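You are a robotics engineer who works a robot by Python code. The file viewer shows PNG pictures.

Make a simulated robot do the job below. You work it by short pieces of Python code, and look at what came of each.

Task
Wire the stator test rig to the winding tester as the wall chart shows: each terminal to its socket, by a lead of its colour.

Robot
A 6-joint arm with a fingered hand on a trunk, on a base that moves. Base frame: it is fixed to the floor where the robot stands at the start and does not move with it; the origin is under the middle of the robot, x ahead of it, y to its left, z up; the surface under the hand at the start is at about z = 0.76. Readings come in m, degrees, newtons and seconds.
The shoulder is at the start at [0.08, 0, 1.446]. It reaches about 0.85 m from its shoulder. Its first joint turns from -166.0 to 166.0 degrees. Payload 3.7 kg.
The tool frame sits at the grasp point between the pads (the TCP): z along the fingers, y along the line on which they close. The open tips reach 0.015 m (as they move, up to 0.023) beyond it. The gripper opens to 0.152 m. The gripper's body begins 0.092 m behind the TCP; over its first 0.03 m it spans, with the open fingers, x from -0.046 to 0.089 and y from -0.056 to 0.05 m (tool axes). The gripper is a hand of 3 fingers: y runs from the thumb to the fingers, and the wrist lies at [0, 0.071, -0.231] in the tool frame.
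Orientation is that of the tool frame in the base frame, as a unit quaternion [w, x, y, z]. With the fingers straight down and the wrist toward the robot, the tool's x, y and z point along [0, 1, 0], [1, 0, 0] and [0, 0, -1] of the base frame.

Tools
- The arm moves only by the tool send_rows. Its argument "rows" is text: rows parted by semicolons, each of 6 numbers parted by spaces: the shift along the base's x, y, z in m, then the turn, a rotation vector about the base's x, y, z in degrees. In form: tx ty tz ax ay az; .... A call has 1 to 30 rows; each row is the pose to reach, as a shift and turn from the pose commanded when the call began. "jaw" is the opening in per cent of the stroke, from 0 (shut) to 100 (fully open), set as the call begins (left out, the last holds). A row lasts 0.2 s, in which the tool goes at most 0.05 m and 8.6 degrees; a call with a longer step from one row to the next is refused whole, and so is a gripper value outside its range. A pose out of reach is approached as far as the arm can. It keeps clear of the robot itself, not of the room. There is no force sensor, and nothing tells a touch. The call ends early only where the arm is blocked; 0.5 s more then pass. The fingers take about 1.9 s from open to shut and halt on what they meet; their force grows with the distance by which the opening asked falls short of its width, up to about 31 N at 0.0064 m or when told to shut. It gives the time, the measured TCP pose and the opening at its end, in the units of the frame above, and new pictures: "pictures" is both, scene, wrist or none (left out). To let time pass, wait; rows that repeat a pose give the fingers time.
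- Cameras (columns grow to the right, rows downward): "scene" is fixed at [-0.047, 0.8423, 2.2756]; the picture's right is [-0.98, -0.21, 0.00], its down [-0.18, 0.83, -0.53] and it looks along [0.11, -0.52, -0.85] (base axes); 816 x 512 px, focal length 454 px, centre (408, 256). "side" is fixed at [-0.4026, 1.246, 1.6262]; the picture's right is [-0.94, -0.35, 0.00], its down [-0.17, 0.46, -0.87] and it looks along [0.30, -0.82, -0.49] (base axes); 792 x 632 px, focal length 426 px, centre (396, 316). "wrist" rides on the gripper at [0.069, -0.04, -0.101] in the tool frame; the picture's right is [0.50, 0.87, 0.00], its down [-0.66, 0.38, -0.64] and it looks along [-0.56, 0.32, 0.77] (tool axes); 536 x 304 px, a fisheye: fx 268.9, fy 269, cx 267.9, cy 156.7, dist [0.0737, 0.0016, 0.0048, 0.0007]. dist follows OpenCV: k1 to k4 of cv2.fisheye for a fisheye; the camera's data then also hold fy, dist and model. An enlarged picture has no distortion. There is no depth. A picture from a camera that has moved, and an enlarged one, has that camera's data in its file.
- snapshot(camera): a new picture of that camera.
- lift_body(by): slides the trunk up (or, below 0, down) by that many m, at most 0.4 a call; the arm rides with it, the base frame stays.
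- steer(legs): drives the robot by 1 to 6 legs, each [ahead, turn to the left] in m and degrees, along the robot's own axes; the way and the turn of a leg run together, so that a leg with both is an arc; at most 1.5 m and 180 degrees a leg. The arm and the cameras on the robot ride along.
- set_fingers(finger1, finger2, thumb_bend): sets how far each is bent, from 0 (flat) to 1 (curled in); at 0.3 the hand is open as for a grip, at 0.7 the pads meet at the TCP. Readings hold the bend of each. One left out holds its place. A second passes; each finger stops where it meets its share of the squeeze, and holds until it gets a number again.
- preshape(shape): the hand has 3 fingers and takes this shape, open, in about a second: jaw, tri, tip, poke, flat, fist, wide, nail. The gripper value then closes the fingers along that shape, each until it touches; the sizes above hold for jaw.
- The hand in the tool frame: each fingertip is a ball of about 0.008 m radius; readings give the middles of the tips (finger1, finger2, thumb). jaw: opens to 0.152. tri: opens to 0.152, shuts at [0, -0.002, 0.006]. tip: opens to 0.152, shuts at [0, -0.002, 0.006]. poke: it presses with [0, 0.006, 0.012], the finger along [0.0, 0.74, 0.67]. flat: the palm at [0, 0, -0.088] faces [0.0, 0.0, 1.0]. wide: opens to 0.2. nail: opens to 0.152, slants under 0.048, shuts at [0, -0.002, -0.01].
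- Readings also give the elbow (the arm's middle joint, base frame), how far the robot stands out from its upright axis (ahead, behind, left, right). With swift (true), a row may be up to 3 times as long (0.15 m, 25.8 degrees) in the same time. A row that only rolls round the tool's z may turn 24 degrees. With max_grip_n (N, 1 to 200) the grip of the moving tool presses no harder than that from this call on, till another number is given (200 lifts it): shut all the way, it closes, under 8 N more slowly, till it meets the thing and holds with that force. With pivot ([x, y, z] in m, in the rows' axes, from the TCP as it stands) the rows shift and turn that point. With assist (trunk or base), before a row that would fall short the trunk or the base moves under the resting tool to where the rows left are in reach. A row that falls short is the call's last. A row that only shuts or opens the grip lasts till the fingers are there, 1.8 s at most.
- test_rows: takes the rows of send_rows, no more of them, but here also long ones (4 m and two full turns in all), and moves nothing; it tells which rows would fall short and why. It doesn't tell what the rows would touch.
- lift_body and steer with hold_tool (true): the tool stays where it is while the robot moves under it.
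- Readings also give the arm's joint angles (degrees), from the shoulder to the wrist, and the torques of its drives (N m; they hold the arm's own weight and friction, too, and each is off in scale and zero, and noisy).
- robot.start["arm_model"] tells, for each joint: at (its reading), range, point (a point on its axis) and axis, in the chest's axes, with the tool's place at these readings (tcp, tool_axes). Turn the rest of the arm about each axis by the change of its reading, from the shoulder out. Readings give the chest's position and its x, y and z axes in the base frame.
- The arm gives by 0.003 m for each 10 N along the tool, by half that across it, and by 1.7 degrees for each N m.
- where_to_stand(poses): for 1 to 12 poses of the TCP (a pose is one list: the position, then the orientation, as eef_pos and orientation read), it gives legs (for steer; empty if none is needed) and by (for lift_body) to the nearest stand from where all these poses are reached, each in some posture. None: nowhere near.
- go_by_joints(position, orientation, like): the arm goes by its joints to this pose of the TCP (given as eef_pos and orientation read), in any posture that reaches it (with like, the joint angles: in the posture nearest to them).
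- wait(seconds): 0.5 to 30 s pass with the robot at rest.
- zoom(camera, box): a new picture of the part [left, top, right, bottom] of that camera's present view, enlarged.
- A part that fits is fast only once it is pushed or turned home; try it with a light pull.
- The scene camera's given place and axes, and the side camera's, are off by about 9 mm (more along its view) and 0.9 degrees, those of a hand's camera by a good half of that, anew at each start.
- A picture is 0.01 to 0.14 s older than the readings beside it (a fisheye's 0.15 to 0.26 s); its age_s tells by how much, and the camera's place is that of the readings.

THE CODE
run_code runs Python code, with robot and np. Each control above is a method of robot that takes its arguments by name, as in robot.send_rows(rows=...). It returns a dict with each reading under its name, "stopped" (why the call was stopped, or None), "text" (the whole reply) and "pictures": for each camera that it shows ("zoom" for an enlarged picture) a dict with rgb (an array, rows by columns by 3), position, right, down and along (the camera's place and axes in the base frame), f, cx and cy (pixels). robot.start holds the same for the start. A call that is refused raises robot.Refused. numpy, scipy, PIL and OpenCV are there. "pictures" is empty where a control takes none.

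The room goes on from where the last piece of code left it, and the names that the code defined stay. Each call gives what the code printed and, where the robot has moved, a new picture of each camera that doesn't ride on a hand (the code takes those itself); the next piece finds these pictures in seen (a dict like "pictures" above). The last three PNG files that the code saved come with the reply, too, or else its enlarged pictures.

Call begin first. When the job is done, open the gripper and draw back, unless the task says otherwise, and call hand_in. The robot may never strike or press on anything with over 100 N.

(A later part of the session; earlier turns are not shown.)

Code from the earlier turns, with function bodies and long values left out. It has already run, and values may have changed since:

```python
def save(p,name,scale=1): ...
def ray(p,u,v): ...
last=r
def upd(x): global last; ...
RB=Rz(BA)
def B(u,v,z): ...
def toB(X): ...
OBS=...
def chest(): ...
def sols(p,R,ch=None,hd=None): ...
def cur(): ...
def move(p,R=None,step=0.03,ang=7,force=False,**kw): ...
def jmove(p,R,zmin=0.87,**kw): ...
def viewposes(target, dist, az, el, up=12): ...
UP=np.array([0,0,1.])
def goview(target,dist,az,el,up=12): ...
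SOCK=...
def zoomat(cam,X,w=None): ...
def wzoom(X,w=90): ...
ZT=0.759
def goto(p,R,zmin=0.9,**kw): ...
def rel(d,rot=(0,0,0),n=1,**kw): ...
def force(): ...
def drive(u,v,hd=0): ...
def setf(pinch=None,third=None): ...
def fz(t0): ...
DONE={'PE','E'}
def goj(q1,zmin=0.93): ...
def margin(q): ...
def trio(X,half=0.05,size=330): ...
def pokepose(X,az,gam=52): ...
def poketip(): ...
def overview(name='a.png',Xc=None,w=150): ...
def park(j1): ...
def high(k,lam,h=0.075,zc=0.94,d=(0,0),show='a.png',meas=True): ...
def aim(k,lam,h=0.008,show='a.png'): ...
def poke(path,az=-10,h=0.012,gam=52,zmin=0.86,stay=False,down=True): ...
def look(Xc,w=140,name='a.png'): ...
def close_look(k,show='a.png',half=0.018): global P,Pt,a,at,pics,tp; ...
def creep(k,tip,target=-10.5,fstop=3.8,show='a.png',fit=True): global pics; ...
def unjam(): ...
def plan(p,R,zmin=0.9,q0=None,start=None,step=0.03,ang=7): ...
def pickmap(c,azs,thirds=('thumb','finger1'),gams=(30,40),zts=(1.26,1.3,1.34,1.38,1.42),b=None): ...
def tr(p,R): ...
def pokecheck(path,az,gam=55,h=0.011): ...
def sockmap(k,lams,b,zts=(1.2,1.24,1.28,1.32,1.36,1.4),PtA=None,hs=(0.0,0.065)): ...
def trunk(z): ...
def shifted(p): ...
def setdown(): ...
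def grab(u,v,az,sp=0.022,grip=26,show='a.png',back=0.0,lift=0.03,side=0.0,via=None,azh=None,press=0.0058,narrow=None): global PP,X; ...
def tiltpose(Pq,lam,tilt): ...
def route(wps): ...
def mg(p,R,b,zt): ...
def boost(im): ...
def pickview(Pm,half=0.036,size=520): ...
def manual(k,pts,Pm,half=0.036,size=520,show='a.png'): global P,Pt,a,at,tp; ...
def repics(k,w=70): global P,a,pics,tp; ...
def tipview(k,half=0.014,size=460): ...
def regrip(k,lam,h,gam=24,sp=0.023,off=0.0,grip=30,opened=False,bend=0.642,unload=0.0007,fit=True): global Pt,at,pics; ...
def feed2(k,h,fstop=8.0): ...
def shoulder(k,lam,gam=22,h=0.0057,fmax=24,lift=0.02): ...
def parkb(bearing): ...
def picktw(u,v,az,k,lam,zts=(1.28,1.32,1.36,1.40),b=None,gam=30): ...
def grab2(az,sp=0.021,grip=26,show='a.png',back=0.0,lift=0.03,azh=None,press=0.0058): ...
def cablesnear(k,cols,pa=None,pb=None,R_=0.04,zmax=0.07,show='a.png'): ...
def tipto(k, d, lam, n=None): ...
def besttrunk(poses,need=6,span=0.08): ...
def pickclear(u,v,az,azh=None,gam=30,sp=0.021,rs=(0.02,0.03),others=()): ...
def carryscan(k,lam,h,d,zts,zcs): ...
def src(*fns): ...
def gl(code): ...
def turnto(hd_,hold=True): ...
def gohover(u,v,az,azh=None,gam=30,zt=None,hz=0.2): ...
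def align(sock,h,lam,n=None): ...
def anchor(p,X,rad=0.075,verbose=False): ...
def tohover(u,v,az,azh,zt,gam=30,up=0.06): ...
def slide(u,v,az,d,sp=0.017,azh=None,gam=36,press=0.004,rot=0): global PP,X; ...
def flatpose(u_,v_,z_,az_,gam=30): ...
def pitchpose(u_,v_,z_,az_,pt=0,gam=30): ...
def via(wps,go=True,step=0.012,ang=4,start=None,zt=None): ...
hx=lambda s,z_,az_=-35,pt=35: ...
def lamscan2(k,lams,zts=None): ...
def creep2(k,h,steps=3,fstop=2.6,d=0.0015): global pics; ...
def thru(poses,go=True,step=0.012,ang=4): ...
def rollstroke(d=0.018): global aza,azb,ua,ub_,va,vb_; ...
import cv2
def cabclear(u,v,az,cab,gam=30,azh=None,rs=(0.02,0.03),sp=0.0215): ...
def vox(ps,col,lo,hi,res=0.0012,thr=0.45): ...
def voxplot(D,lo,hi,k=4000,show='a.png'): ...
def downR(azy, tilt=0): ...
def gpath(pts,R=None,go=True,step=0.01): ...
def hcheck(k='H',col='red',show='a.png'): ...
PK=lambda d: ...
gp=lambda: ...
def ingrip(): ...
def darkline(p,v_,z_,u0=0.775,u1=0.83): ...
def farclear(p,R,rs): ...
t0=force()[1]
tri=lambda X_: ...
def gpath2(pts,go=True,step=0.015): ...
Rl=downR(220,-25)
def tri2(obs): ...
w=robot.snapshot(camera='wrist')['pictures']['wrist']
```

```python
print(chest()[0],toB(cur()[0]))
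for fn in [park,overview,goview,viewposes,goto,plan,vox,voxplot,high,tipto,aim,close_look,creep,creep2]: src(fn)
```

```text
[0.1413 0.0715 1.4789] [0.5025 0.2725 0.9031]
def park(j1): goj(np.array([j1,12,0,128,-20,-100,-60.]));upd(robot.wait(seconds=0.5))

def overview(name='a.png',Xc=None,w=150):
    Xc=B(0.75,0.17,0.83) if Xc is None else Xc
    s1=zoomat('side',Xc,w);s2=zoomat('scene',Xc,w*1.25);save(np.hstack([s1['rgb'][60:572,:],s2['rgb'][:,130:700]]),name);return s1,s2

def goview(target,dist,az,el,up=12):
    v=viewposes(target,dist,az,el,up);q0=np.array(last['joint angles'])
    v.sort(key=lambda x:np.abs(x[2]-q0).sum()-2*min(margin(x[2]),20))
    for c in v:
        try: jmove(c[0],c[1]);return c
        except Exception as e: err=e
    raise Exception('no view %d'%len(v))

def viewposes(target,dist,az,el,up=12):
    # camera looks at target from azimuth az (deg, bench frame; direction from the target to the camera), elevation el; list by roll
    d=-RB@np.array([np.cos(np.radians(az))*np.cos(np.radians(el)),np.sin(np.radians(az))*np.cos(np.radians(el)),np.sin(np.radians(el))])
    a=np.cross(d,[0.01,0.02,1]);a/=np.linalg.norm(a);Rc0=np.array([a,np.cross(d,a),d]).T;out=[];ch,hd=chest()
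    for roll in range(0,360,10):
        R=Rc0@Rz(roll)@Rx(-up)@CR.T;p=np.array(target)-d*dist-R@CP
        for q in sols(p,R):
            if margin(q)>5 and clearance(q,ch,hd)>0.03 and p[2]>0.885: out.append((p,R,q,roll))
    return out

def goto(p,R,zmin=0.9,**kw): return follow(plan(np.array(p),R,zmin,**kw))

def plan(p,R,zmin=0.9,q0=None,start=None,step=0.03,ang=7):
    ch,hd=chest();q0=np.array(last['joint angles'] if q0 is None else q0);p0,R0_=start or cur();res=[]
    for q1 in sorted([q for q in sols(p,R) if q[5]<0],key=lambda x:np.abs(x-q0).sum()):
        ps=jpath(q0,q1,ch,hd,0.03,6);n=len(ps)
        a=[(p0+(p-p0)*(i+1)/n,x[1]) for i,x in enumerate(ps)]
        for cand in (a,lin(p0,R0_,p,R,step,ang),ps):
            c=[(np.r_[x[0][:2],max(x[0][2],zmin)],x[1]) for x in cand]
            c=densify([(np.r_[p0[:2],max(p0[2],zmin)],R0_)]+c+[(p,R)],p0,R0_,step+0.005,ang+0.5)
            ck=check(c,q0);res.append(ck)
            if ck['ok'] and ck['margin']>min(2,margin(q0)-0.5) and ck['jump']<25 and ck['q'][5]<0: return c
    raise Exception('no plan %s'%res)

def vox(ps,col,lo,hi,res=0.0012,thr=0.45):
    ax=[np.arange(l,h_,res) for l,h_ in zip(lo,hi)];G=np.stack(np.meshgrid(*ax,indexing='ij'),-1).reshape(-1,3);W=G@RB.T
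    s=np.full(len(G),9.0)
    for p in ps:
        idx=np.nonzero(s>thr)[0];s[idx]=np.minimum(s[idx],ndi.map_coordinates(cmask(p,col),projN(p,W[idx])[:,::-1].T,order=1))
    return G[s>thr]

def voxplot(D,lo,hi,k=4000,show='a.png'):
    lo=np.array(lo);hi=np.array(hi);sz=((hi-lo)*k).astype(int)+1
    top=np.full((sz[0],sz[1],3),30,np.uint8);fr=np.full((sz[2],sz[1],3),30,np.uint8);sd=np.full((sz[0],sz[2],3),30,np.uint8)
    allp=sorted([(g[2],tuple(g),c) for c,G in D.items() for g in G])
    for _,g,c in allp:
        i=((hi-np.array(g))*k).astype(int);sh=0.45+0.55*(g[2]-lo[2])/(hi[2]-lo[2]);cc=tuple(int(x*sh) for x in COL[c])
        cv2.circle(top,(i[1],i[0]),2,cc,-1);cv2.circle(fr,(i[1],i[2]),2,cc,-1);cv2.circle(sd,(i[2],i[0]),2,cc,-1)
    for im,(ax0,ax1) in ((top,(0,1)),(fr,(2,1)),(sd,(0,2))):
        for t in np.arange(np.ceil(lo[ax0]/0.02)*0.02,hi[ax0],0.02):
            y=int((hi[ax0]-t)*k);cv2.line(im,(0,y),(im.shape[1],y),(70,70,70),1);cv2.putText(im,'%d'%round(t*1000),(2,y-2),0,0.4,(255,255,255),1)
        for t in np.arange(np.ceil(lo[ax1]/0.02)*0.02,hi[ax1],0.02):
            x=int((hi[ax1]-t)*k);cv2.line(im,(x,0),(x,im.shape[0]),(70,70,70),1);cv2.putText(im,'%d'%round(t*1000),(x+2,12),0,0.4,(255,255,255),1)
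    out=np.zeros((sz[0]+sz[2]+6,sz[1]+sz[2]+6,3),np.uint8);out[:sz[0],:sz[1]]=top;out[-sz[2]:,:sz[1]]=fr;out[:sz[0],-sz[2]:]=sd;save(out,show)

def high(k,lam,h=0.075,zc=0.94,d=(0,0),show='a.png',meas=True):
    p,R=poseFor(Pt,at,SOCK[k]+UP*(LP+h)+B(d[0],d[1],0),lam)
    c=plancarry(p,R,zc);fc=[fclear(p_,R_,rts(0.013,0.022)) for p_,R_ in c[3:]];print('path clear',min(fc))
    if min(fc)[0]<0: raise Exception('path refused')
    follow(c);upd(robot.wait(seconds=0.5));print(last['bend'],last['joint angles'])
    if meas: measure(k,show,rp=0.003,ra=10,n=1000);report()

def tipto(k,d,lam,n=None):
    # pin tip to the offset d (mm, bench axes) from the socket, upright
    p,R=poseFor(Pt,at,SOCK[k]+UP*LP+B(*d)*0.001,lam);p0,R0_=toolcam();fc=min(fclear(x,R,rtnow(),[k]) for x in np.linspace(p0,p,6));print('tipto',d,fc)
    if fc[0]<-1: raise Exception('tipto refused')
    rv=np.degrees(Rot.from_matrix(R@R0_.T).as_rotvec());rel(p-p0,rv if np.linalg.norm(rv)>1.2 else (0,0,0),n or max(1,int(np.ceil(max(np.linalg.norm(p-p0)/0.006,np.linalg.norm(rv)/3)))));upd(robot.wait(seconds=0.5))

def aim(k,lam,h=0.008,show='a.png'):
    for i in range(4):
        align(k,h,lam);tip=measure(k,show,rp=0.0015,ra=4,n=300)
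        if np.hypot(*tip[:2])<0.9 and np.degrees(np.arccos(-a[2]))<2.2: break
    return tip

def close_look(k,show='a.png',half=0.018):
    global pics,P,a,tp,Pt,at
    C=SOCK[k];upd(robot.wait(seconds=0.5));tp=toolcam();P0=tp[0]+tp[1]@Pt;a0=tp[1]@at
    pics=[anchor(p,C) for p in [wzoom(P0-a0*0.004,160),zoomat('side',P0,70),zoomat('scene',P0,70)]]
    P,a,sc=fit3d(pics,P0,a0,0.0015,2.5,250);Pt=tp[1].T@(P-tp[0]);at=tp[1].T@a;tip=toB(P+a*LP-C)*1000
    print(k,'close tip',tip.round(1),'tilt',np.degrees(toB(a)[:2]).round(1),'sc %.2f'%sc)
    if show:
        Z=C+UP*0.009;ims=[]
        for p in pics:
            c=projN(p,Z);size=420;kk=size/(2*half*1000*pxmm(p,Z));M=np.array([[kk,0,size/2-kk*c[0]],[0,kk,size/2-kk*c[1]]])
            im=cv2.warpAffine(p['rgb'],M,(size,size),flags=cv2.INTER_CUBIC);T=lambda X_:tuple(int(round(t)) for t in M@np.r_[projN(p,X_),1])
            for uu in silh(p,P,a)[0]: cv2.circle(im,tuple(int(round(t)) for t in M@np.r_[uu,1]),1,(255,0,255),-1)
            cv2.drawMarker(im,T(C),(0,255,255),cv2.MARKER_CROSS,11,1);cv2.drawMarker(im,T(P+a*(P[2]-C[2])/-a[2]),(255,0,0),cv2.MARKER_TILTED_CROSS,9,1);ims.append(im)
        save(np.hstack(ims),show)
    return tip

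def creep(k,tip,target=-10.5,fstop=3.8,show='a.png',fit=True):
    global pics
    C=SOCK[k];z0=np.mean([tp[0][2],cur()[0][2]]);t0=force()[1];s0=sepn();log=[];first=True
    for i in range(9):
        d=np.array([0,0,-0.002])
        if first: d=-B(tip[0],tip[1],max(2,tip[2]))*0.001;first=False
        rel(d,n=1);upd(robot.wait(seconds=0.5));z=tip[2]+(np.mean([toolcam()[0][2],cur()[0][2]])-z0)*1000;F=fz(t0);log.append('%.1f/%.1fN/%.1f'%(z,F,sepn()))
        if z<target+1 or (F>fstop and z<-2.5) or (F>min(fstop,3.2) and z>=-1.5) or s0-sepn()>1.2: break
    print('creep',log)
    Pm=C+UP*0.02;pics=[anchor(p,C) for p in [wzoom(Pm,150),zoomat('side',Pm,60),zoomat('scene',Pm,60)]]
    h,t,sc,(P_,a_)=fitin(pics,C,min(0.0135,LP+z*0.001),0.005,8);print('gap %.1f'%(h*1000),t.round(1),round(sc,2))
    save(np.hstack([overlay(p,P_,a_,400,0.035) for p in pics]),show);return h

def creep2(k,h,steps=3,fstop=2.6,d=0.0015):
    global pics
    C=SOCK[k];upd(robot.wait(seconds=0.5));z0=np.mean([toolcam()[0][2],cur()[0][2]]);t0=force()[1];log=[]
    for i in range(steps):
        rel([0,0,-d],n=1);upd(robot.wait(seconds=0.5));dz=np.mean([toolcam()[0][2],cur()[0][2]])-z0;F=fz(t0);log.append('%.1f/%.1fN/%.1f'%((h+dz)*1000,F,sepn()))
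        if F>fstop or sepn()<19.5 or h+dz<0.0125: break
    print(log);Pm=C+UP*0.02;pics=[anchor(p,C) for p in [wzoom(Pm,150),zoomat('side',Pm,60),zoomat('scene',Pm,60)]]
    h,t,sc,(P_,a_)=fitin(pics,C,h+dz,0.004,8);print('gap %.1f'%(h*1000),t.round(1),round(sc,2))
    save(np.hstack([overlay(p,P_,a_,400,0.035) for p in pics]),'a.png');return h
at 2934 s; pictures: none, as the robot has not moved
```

```python
for az,el in [(180,50),(200,50),(220,50),(180,65),(240,50),(160,50)]:
    v=viewposes(SOCK['FE']+UP*0.01,0.22,az,el)
    q0=np.array(last['joint angles'])
    v.sort(key=lambda x:np.abs(x[2]-q0).sum()-2*min(margin(x[2]),20))
    print(az,el,len(v),[(toB(x[0]).round(3),x[2].round(),x[3]) for x in v[:2]])
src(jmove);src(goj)
```

```text
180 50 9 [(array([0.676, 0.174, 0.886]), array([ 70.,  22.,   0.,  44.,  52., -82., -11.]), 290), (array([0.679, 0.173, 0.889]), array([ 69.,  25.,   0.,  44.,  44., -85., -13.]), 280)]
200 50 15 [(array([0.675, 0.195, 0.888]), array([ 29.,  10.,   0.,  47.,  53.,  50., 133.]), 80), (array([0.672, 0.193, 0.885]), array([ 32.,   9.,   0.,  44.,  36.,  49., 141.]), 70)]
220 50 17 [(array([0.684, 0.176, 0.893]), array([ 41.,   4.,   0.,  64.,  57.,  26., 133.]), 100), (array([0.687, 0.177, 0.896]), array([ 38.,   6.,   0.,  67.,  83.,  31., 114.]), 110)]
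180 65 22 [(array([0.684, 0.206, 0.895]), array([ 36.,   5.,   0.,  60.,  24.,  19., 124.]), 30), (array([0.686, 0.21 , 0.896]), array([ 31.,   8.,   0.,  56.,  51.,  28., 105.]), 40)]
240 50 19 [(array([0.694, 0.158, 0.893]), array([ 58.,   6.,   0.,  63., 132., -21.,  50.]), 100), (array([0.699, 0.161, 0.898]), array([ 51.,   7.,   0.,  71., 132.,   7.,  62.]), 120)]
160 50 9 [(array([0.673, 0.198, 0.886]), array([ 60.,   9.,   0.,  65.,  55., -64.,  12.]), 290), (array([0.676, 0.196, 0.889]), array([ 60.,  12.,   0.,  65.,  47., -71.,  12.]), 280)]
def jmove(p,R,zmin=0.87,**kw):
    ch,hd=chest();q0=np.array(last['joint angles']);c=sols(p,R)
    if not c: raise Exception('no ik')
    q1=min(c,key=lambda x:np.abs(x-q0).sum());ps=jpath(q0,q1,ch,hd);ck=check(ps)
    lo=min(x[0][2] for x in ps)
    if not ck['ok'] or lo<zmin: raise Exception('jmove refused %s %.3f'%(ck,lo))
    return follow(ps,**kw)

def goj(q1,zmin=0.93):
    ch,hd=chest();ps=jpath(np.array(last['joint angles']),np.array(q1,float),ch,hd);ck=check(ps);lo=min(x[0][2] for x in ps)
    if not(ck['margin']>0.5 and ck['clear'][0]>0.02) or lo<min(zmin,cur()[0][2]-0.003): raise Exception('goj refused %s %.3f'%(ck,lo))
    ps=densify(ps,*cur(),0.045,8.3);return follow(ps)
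at 2934 s; pictures: none, as the robot has not moved
```

```python
def view(target,dist,az,el,go=True):
    v=[x for x in viewposes(target,dist,az,el) if x[2][5]<0];q0=np.array(last['joint angles'])
    v.sort(key=lambda x:np.abs(x[2]-q0).sum()-4*min(margin(x[2]),20))
    print(len(v),[(toB(x[0]).round(3),x[2].round(),x[3]) for x in v[:2]])
    if go: goto(v[0][0],v[0][1],zmin=0.9);upd(robot.wait(seconds=0.5))
rel([0,0,0.03],n=2)
view(SOCK['FE']+UP*0.01,0.25,180,50)
w=wzoom(SOCK['FE']+UP*0.01,220);save(w['rgb'],'b.png')
s1,s2=look(SOCK['FE']+UP*0.01,70)
```

```text
34 [(array([0.652, 0.178, 0.905]), array([ 72.,   9.,   0.,  60.,  67., -78.,  -1.]), 310), (array([0.65 , 0.181, 0.903]), array([ 71.,   6.,   0.,  60.,  76., -72.,  -1.]), 320)]
at 2939 s; pictures: scene, side, b.png, a.png
```

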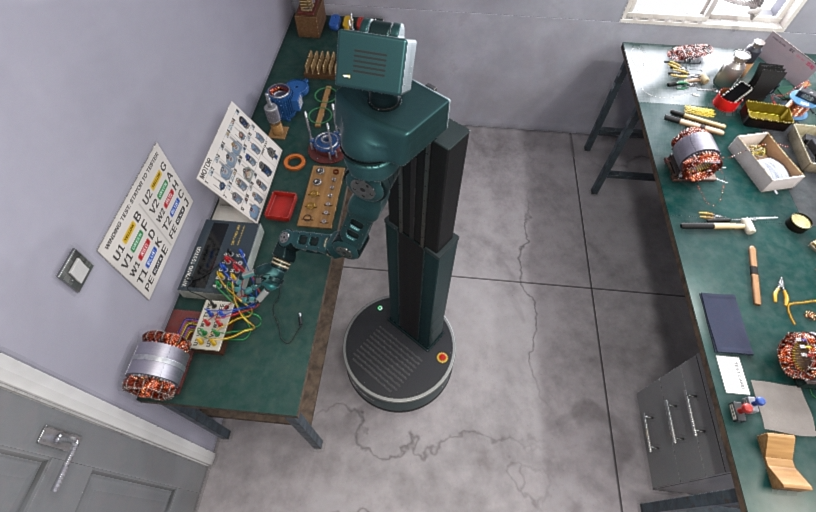

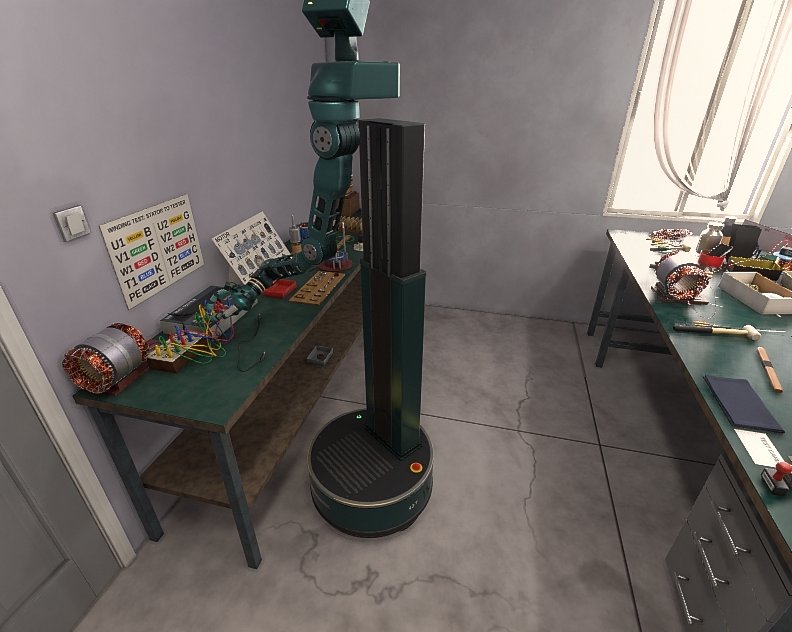

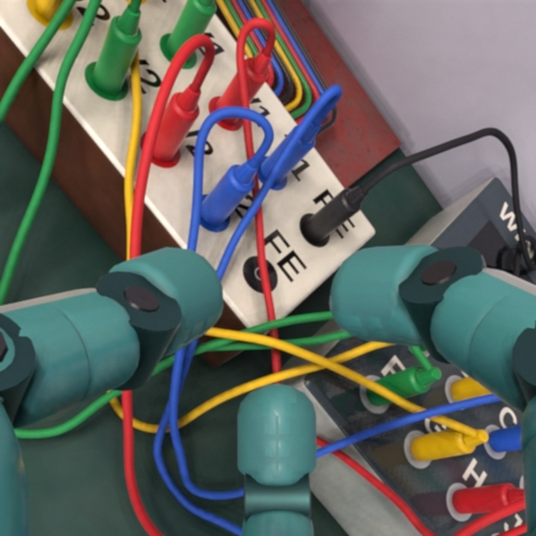

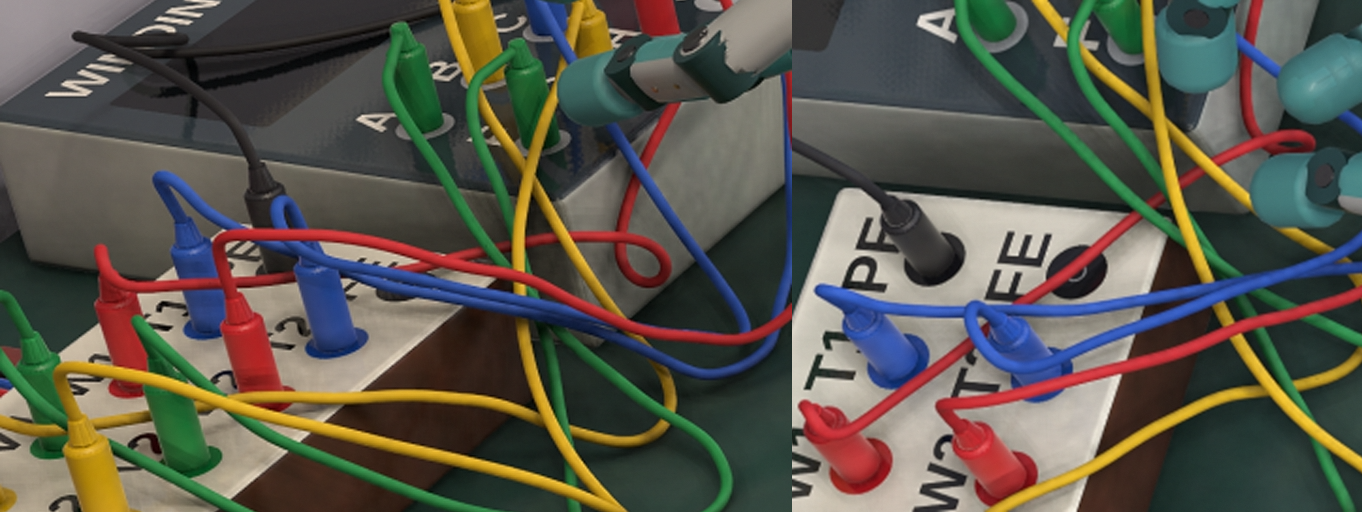

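```python
C=SOCK['FE'];c=toB(C);print(c)
ps=[anchor(wzoom(C+UP*0.01,260),C),anchor(zoomat('scene',C+UP*0.01,100),C),anchor(zoomat('side',C+UP*0.01,100),C)]
lo=c-[0.09,0.11,0.05];hi=c+[0.07,0.08,0.07]
D={col:vox(ps,col,lo,hi,0.0012,0.4) for col in ('red','green','yellow','blue')}
voxplot(D,lo,hi,4000)
G=D['red']-c
for v_ in np.arange(-0.09,0.07,0.008):
    m=(np.abs(G[:,1]-v_)<0.0008)&(G[:,2]<0.03)&(np.abs(G[:,0]-0.7*v_)<0.03)
    if m.any(): print((G[m].mean(0)*1000).round(1),(G[m].std(0)*1000).round(1),'d %.1f'%(np.hypot(*G[m].mean(0)[:2])*1000))
print({k:(toB(v)*1000).round(0).tolist() for k,v in SOCK.items()})
```

```text
[0.7419 0.1958 0.8092]
[-58.6 -90.1  -9.8] [23.3  0.6 26. ] d 107.5
[-48.2 -82.4  -2.7] [24.5  0.  16.9] d 95.4
[-28.9 -74.   -3.9] [2.  0.  3.3] d 79.5
[-11.1 -41.6 -23.5] [4.  0.  5.8] d 43.0
[-14.8 -34.4 -11. ] [11.8  0.  13.6] d 37.5
[  1. -26. -23.] [10.6  0.  14.9] d 26.0
[ -6.  -18.   -5.3] [ 8.9  0.6 12.5] d 19.0
[-12.6 -10.4   0.4] [6.4 0.  8.8] d 16.3
[-6.5 -2.   9.3] [2.7 0.  2.7] d 6.8
[-8.2  5.8 17.9] [2.  0.6 2.4] d 10.0
[-7.  13.6 25.5] [2.  0.  1.6] d 15.3
[ 40.8  22.  -23.7] [2.4 0.  3.6] d 46.3
[20.4 46.  23.5] [3.  0.  3.6] d 50.3
[49.4 54.1 -5.5] [19.6  0.5 16.6] d 73.2
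[53.2 61.6  4.6] [ 4.5  0.  15.9] d 81.4
{'A': [787.0, 121.0, 819.0], 'B': [787.0, 87.0, 819.0], 'C': [787.0, 53.0, 819.0], 'D': [787.0, 19.0, 819.0], 'E': [787.0, -15.0, 819.0], 'F': [743.0, 121.0, 819.0], 'G': [743.0, 87.0, 819.0], 'H': [743.0, 53.0, 819.0], 'J': [743.0, 19.0, 819.0], 'K': [743.0, -15.0, 819.0], 'U1': [786.0, 331.0, 809.0], 'V1': [786.0, 297.0, 809.0], 'W1': [786.0, 264.0, 809.0], 'T1': [786.0, 230.0, 809.0], 'PE': [786.0, 196.0, 809.0], 'U2': [742.0, 331.0, 809.0], 'V2': [742.0, 297.0, 809.0], 'W2': [742.0, 264.0, 809.0], 'T2': [742.0, 230.0, 809.0], 'FE': [742.0, 196.0, 809.0]}
at 2939 s; pictures: a.png
```

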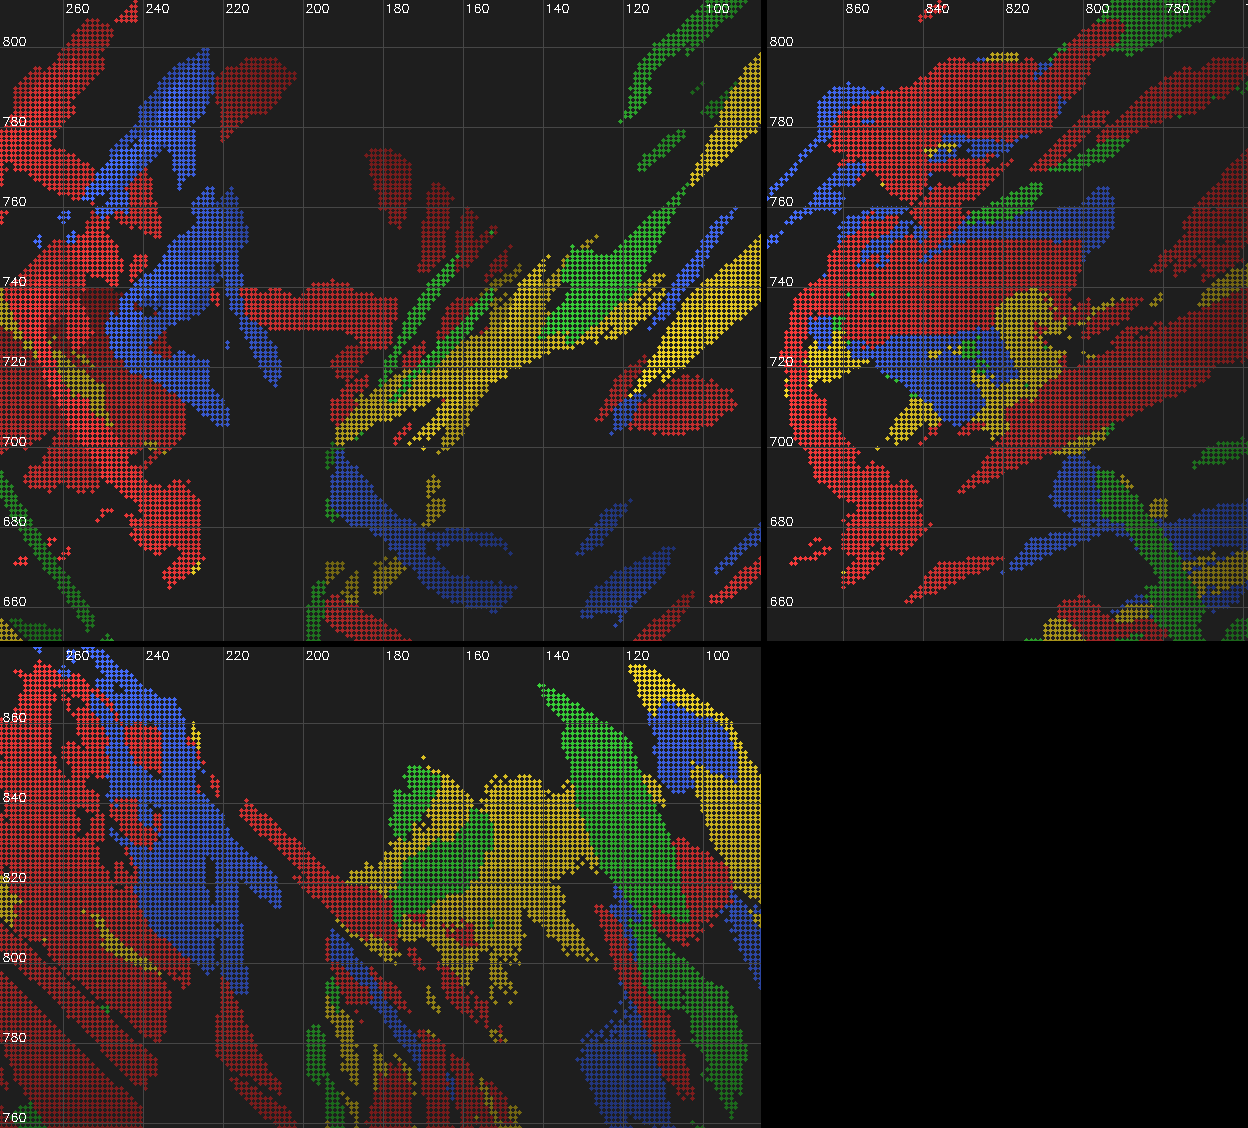

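```python
wA,s1A,s2A=anchor(w,C),anchor(s1,C),anchor(s2,C)
def pl(pts,n=200):
    pts=np.array(pts,float);s=np.r_[0,np.cumsum(np.linalg.norm(np.diff(pts,axis=0),axis=1))];t=np.linspace(0,s[-1],n);return np.c_[np.interp(t,s,pts[:,0]),np.interp(t,s,pts[:,1])]
def match(pa,la,pb,lb,n=14,ref=None):
    out=[];Lb=[ray(pb,*x) for x in pl(lb,300)]
    for x in pl(la,n):
        o,d=ray(pa,*x);best=None
        for o2,d2 in Lb:
            t=np.linalg.lstsq(np.c_[d,-d2],o2-o,rcond=None)[0];X1=o+d*t[0];X2=o2+d2*t[1];e=np.linalg.norm(X1-X2)
            if best is None or e<best[0]: best=(e,(X1+X2)/2)
        out.append(best[1]);print((toB(best[1]-(0 if ref is None else ref))*1000).round(1),'err %.1f'%(best[0]*1000))
    return out
sidered=[(x,y+60) for x,y in [(130,286),(200,285),(300,276),(380,270),(450,262),(490,250),(540,241),(620,235),(650,242)]]
wred=[(243,70),(246,120),(254,170),(259,220),(265,272),(273,320),(277,365)]
scred=[(x-792+130,y) for x,y in [(845,435),(900,400),(1000,322),(1080,260),(1170,190),(1240,150),(1300,135)]]
print('wrist-side');match(wA,wred,s1A,sidered,ref=C)
print('scene-side');match(s2A,scred,s1A,sidered,ref=C);
```

```text
wrist-side
[29.1 67.  36.3] err 0.1
[25.6 60.2 32.9] err 0.1
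[22.1 53.3 29.5] err 0.1
[18.9 45.8 26.4] err 0.0
[15.8 38.1 23.1] err 0.1
[12.5 30.4 19.8] err 0.1
[ 8.6 22.7 16.6] err 0.1
[ 4.8 14.8 13.3] err 0.1
[1.  6.7 9.8] err 0.1
[-3.4 -1.5  6.9] err 0.1
[ -6.5 -10.1   3.3] err 0.2
[-11.7 -18.7   1.9] err 0.1
[-18.1 -26.8   1.1] err 0.0
[-23.3 -35.   -0.9] err 0.2
scene-side
[30.4 74.6 40.5] err 1.0
[25.3 65.1 35.8] err 0.1
[20.4 54.5 30.6] err 0.2
[15.7 43.6 26. ] err 0.0
[11.  32.6 21.4] err 0.2
[ 6.2 21.2 16.4] err 0.1
[ 1.5  9.8 11.4] err 0.0
[-3.7 -1.4  7. ] err 0.2
[ -9.1 -12.5   3. ] err 0.2
[-16.5 -22.4   2.6] err 0.1
[-23.4 -32.4   0.4] err 0.1
[-30.9 -41.8  -2.7] err 0.2
[-40.2 -49.2  -4.5] err 0.2
[-48.9 -55.7  -9.4] err 1.9
at 2939 s; pictures: none, as the robot has not moved
```

```python
Xc=C+B(-0.02,-0.028,0.0)
ims=[wzoom(Xc,100)['rgb'],zoomat('scene',Xc,40)['rgb'],zoomat('side',Xc,36)['rgb']]
print([i.shape for i in ims])
save(np.hstack([ims[0][:512,:512],ims[1][:512,150:662],ims[2][60:572,140:652]]),'a.png')
```

```text
[(536, 536, 3), (512, 816, 3), (632, 792, 3)]
at 2939 s; pictures: a.png
```

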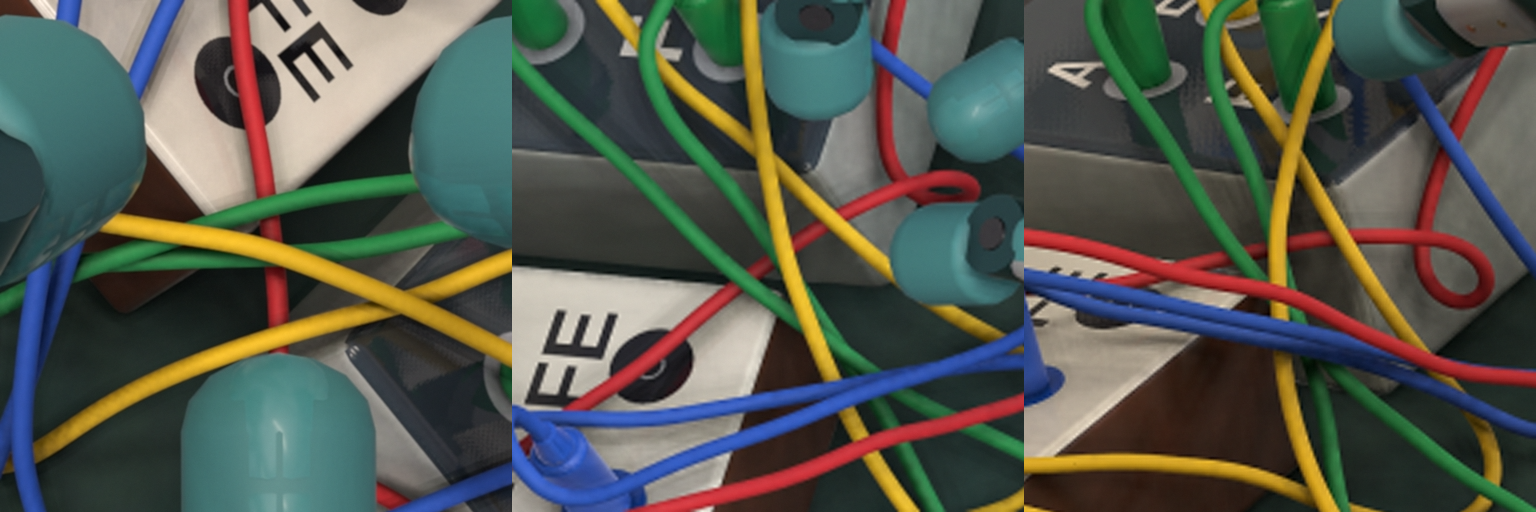

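```python
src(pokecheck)
x=upd(robot.preshape(shape='poke'));upd(robot.wait(seconds=0.5));print(last['fingertips'])
C=SOCK['FE'];ch,hd=chest()
for az in (-30,-10,10,20):
  for gam in (50,58):
    p,R=pokepose(C+B(0.015,0.002,0.0105),az,gam)
    p2,R2=pokepose(C+B(-0.06,0.01,-0.008),az,gam)
    print(az,gam,[(zt,[round(margin(q)) for q in sols(p,R,np.r_[ch[:2],zt],hd) if q[5]<0],[round(margin(q)) for q in sols(p2,R2,np.r_[ch[:2],zt],hd) if q[5]<0]) for zt in (1.32,1.38,1.44,1.478)],[(toB(p+R@np.array(f)-C)*1000).round().tolist() for f in last['fingertips'][:2]])
```

```text
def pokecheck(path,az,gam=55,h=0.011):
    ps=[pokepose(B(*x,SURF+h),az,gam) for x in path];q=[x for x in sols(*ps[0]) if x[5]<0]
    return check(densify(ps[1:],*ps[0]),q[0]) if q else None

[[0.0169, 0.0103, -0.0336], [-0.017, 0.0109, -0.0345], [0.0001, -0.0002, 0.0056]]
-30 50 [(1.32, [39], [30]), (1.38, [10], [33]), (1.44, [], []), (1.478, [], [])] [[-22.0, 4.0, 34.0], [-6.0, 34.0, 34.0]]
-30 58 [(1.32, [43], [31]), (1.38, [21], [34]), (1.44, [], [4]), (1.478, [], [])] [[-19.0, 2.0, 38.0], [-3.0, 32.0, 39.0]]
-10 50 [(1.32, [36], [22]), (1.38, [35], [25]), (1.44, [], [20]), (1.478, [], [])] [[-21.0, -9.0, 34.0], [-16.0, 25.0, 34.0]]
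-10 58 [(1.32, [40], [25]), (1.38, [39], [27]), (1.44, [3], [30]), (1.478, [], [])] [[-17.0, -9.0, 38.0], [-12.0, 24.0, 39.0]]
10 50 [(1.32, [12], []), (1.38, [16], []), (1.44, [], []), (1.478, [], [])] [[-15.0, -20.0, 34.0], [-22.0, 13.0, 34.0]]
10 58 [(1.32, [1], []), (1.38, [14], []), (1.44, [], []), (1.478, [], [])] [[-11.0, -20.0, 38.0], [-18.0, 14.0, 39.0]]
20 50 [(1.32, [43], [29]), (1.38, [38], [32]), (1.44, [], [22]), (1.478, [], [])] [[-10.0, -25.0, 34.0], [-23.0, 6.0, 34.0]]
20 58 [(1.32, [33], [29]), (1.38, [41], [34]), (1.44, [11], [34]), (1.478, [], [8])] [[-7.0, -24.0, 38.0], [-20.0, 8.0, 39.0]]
at 2941 s; pictures: scene, side
```

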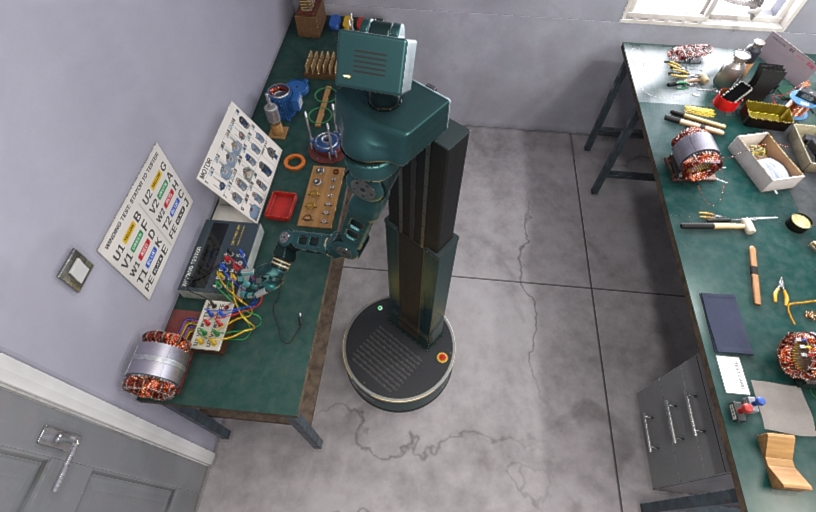

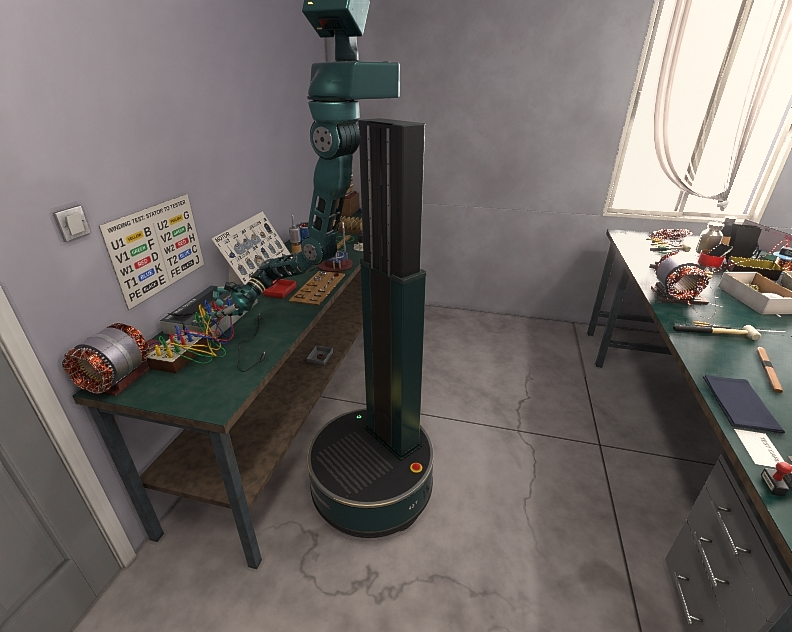

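```python
w=robot.snapshot(camera='wrist')['pictures']['wrist'];save(cv2.resize(w['rgb'],None,fx=2,fy=2),'b.png')
s1,s2=look(cur()[0],70);print(last['bend'])
```

```text
[0.78, 0.78, 0.89]
at 2941 s; pictures: b.png, a.png
```

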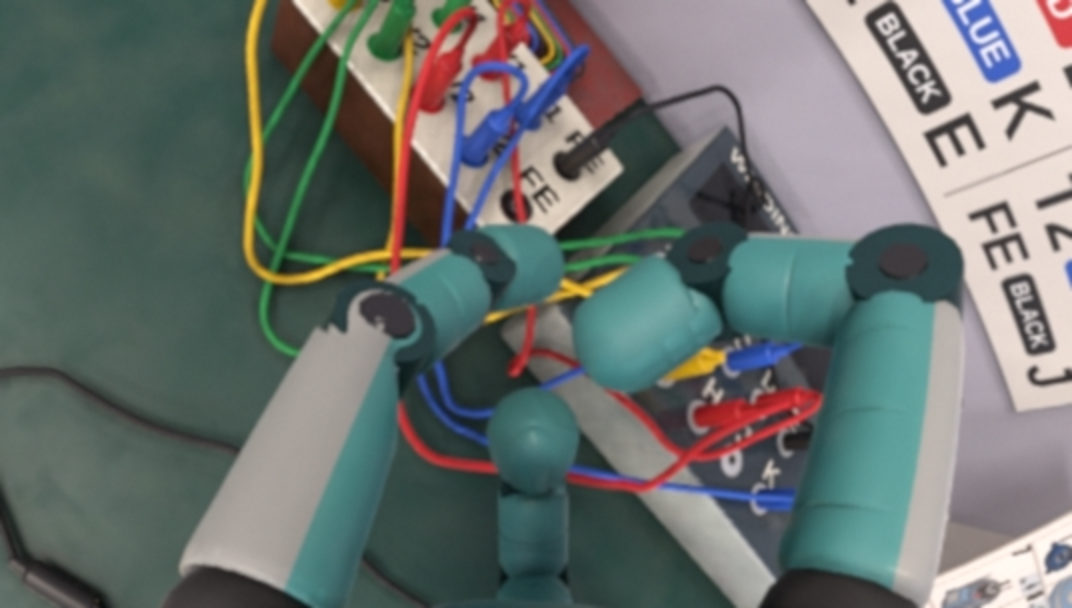

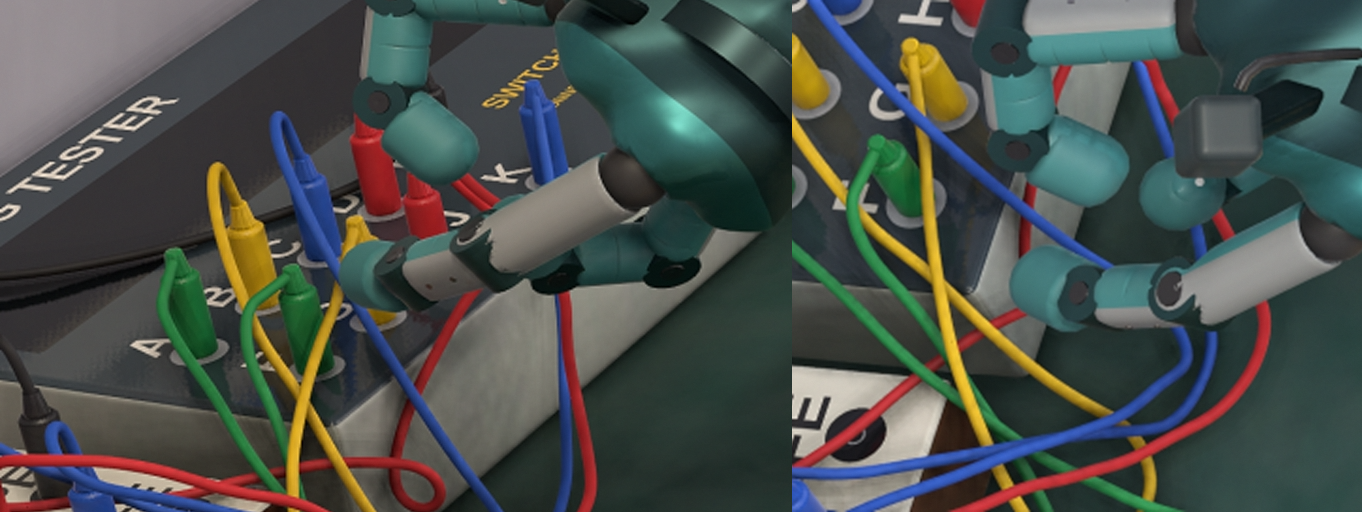

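```python
p0,R0_=cur()
def onfinger(px,az,off):
    o,d=ray(w,*px);o=R0_.T@(o-p0);d=R0_.T@d;e=np.array([np.cos(np.radians(az)),np.sin(np.radians(az)),0]);n=np.cross([0,0,1],e);n*=np.sign(n@o)
    t=(off-n@o)/(n@d);X_=o+d*t;return round(X_@e,4),round(X_[2],4)
print('f1 DIP',onfinger((352,125),30,0.008),'PIP',onfinger((452,130),30,0.009),'tip',onfinger((313,167),30,0))
print('th DIP',onfinger((241,127),270,0.008),'PIP',onfinger((193,157),270,0.009),'tip',onfinger((262,132),270,0))
```

```text
f1 DIP (np.float64(0.0406), np.float64(-0.0154)) PIP (np.float64(0.0687), np.float64(-0.0393)) tip (np.float64(0.0199), np.float64(-0.02))
th DIP (np.float64(0.0191), np.float64(-0.0012)) PIP (np.float64(0.035), np.float64(-0.0319)) tip (np.float64(0.0044), np.float64(0.0154))
at 2941 s; pictures: none, as the robot has not moved
```

```python
def chain(J,az):
    J=np.array(J);out=np.concatenate([np.linspace(J[i],J[i+1],6,endpoint=False) for i in range(len(J)-1)]);c_,s_=np.cos(np.radians(az)),np.sin(np.radians(az));return np.c_[out[:,0]*c_,out[:,0]*s_,out[:,1]],out[:,2]
JF=[(0.02,-0.032,.011),(0.041,-0.024,.010),(0.069,-0.047,.011),(0.04,-0.087,.011)];JT=[(0.002,0.004,.0095),(0.019,-0.012,.0095),(0.036,-0.042,.011),(0.04,-0.087,.011)]
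def pclear(p,R):
    out=[]
    def cyl(dr,dz): return np.where((dr>0)&(dz>0),np.hypot(dr,dz),np.maximum(dr,dz))
    for nm,(Ps,rr) in (('f1',chain(JF,30)),('f2',chain(JF,150)),('th',chain(JT,270))):
        W=p+Ps@R.T;Wb=W@RB;res=[]
        for n in ('table','tester')+(('rig',) if nm!='th' else ()):
            lo,hi=OBS[n];res.append(((np.linalg.norm(np.maximum(0,np.maximum(np.array(lo)-Wb,Wb-np.array(hi))),axis=1)-rr).min(),n))
        for k in DONE:
            C_=SOCK[k];d=np.linalg.norm((W-C_)[:,:2],axis=1);res.append((min((cyl(d-0.006,W[:,2]-C_[2]-0.03)-rr).min(),(cyl(d-0.0035,W[:,2]-C_[2]-0.039)-rr).min()),k))
        d,n=min(res);out.append((round(float(d)*1000,1),nm,n))
    return out
path=[(13,-3,10.5),(-5,1,10.5),(-24,5,10.5),(-38,7,5),(-60,10,-8)]
for az in (-30,-15,0,10,20,35):
  for gam in (60,70,80):
    ps_=[pokepose(C+B(*x)*0.001,az,gam) for x in path];cl=[pclear(*x) for x in ps_]
    print(az,gam,[min(c_[i] for c_ in cl) for i in range(3)],[(zt,min(max([round(margin(q)) for q in sols(*x,np.r_[ch[:2],zt],hd) if q[5]<0],default=-1) for x in (ps_[0],ps_[-1]))) for zt in (1.34,1.40,1.46)])
```

```text
-30 60 [(17.5, 'f1', 'rig'), (-12.8, 'f2', 'T2'), (10.4, 'th', 'PE')] [(1.34, 32), (1.4, 12), (1.46, -1)]
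-30 70 [(22.0, 'f1', 'rig'), (-10.1, 'f2', 'T2'), (7.3, 'th', 'PE')] [(1.34, 36), (1.4, 16), (1.46, -1)]
-30 80 [(25.5, 'f1', 'tester'), (-5.5, 'f2', 'T2'), (4.9, 'th', 'PE')] [(1.34, 35), (1.4, 9), (1.46, -1)]
-15 60 [(12.7, 'f1', 'tester'), (-7.1, 'f2', 'T2'), (9.3, 'th', 'PE')] [(1.34, 27), (1.4, 30), (1.46, -1)]
-15 70 [(16.3, 'f1', 'tester'), (-8.1, 'f2', 'T2'), (5.3, 'th', 'PE')] [(1.34, 33), (1.4, 30), (1.46, -1)]
-15 80 [(19.8, 'f1', 'tester'), (-11.5, 'f2', 'T2'), (1.4, 'th', 'PE')] [(1.34, 29), (1.4, 23), (1.46, -1)]
0 60 [(7.2, 'f1', 'tester'), (3.1, 'f2', 'T2'), (8.8, 'th', 'PE')] [(1.34, 20), (1.4, 30), (1.46, -1)]
0 70 [(12.3, 'f1', 'tester'), (0.2, 'f2', 'T2'), (4.3, 'th', 'PE')] [(1.34, 9), (1.4, 20), (1.46, -1)]
0 80 [(17.0, 'f1', 'tester'), (-1.9, 'f2', 'T2'), (-1.1, 'th', 'PE')] [(1.34, 5), (1.4, 10), (1.46, -1)]
10 60 [(6.0, 'f1', 'tester'), (9.8, 'f2', 'T2'), (8.8, 'th', 'PE')] [(1.34, -1), (1.4, -1), (1.46, -1)]
10 70 [(9.2, 'f1', 'F'), (6.9, 'f2', 'T2'), (4.3, 'th', 'PE')] [(1.34, -1), (1.4, -1), (1.46, -1)]
10 80 [(6.7, 'f1', 'F'), (4.6, 'f2', 'T2'), (-1.2, 'th', 'PE')] [(1.34, -1), (1.4, -1), (1.46, -1)]
20 60 [(0.6, 'f1', 'F'), (16.5, 'f2', 'T2'), (9.0, 'th', 'PE')] [(1.34, 30), (1.4, 35), (1.46, -1)]
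20 70 [(-2.3, 'f1', 'F'), (13.3, 'f2', 'T2'), (4.8, 'th', 'PE')] [(1.34, 15), (1.4, 27), (1.46, -1)]
20 80 [(-4.2, 'f1', 'F'), (10.5, 'f2', 'T2'), (0.1, 'th', 'PE')] [(1.34, 9), (1.4, 14), (1.46, -1)]
35 60 [(-14.3, 'f1', 'F'), (17.9, 'f2', 'rig'), (10.0, 'th', 'PE')] [(1.34, 40), (1.4, 25), (1.46, -1)]
35 70 [(-9.0, 'f1', 'F'), (22.3, 'f2', 'rig'), (6.5, 'th', 'PE')] [(1.34, 42), (1.4, 26), (1.46, -1)]
35 80 [(-3.3, 'f1', 'F'), (19.0, 'f2', 'T2'), (3.7, 'th', 'PE')] [(1.34, 32), (1.4, 19), (1.46, -1)]
at 2941 s; pictures: none, as the robot has not moved
```

```python
path=[(15,1,10.5),(-5,3,10.5),(-24,5,10.5),(-38,7,5),(-60,10,-8)]
for az in (4,14,16,18):
    gam=62;ps_=[pokepose(C+B(*x)*0.001,az,gam) for x in path];cl=[pclear(*x) for x in ps_]
    print(az,gam,[min(c_[i] for c_ in cl) for i in range(3)],[(zt,[[q.round().tolist() for q in sols(*x,np.r_[ch[:2],zt],hd) if q[5]<0] for x in (ps_[0],ps_[-1])]) for zt in (1.40,)])
```

```text
4 62 [(8.9, 'f1', 'tester'), (1.8, 'f2', 'T2'), (5.9, 'th', 'PE')] [(1.4, [[[46.0, 20.0, 0.0, 56.0, -31.0, -10.0, -148.0]], [[42.0, 7.0, 0.0, 71.0, -40.0, -13.0, -138.0]]])]
14 62 [(7.5, 'f1', 'tester'), (8.1, 'f2', 'T2'), (6.2, 'th', 'PE')] [(1.4, [[[50.0, 20.0, 0.0, 56.0, 45.0, -12.0, 132.0]], [[47.0, 7.0, 0.0, 72.0, 30.0, -12.0, 148.0]]])]
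16 62 [(4.9, 'f1', 'F'), (9.4, 'f2', 'T2'), (6.3, 'th', 'PE')] [(1.4, [[[51.0, 20.0, 0.0, 56.0, 53.0, -14.0, 123.0]], [[48.0, 7.0, 0.0, 71.0, 41.0, -13.0, 137.0]]])]
18 62 [(2.3, 'f1', 'F'), (10.6, 'f2', 'T2'), (6.5, 'th', 'PE')] [(1.4, [[[52.0, 21.0, 0.0, 55.0, 59.0, -16.0, 117.0]], [[50.0, 7.0, 0.0, 71.0, 48.0, -15.0, 128.0]]])]
at 2941 s; pictures: none, as the robot has not moved
```

```python
rel([0,0,0.03],n=2);trunk(1.39)
Xp=C+B(0.015,0.001,0.0105);p,R=pokepose(Xp,15,62)
q=[q for q in sols(p+UP*0.11,R) if q[5]<0];print(q)
goto(p+UP*0.11,R,zmin=0.93);upd(robot.wait(seconds=0.5))
move(p+UP*0.055,R);upd(robot.wait(seconds=0.5));print((toB(poketip()-C)*1000).round(1),last['joint angles'])
save(trio(C+UP*0.03,0.07,450),'a.png')
```

```text
trunk 1.391 [71.7, 4.0, 0.0, 93.5, 64.9, -90.1, 24.4]
[array([ 50.6793,  16.9877,   0.    ,  87.1584,  16.1893, -37.5993, 163.048 ])]
[13.6 -1.3 65.9] [51.1, 16.9, 0.0, 75.3, 23.9, -26.6, 154.0]
at 2952 s; pictures: scene, side, a.png
```

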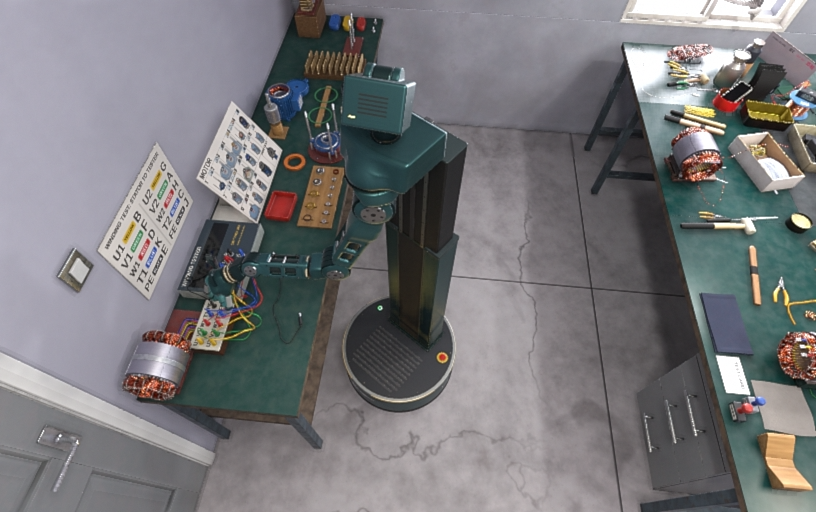

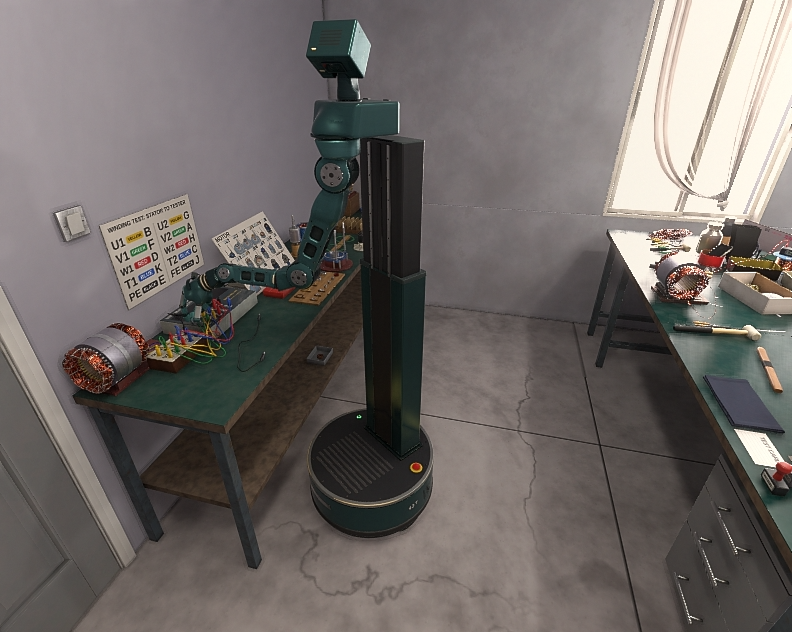

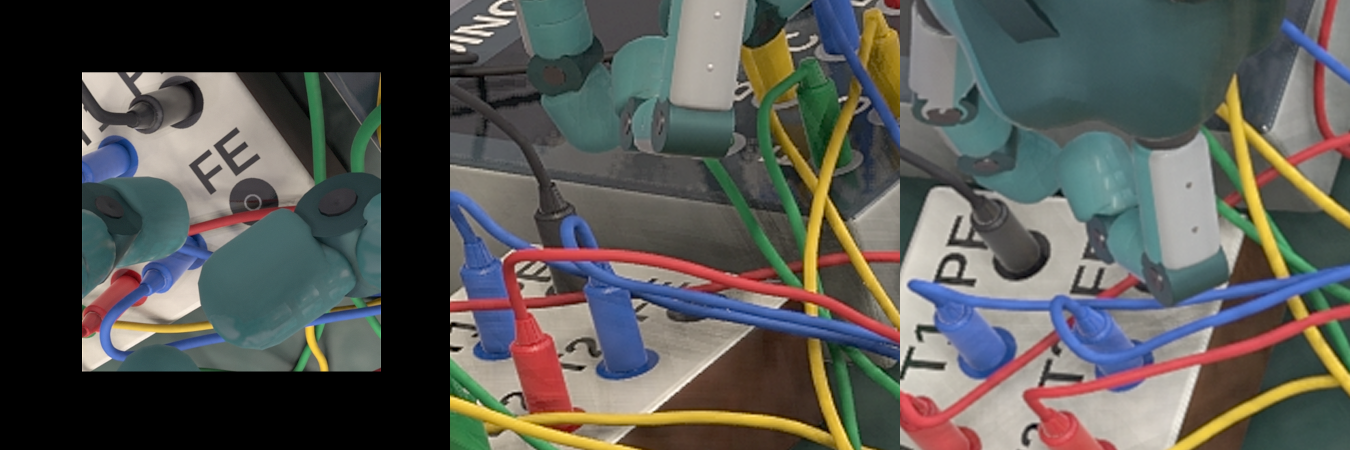

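```python
def tipgo(d,k='FE',step=0.005):
    e=SOCK[k]+B(*d)*0.001-poketip();rel(e,n=min(30,max(1,int(np.linalg.norm(e)/step)+1)));upd(robot.wait(seconds=0.5));print((toB(poketip()-SOCK[k])*1000).round(1),'F',(toB(force()[0])).round(1) if False else round(fz(t0),1),last['bend'])
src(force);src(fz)
t0=force()[1]
tipgo((15,1,40));tipgo((15,1,26))
save(trio(C+UP*0.02,0.06,450),'a.png')
```

```text
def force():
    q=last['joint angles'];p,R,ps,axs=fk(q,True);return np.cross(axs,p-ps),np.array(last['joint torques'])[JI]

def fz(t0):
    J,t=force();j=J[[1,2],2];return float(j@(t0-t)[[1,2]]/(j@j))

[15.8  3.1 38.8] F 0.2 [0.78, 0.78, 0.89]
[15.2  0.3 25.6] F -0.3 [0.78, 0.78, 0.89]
at 2955 s; pictures: scene, side, a.png
```

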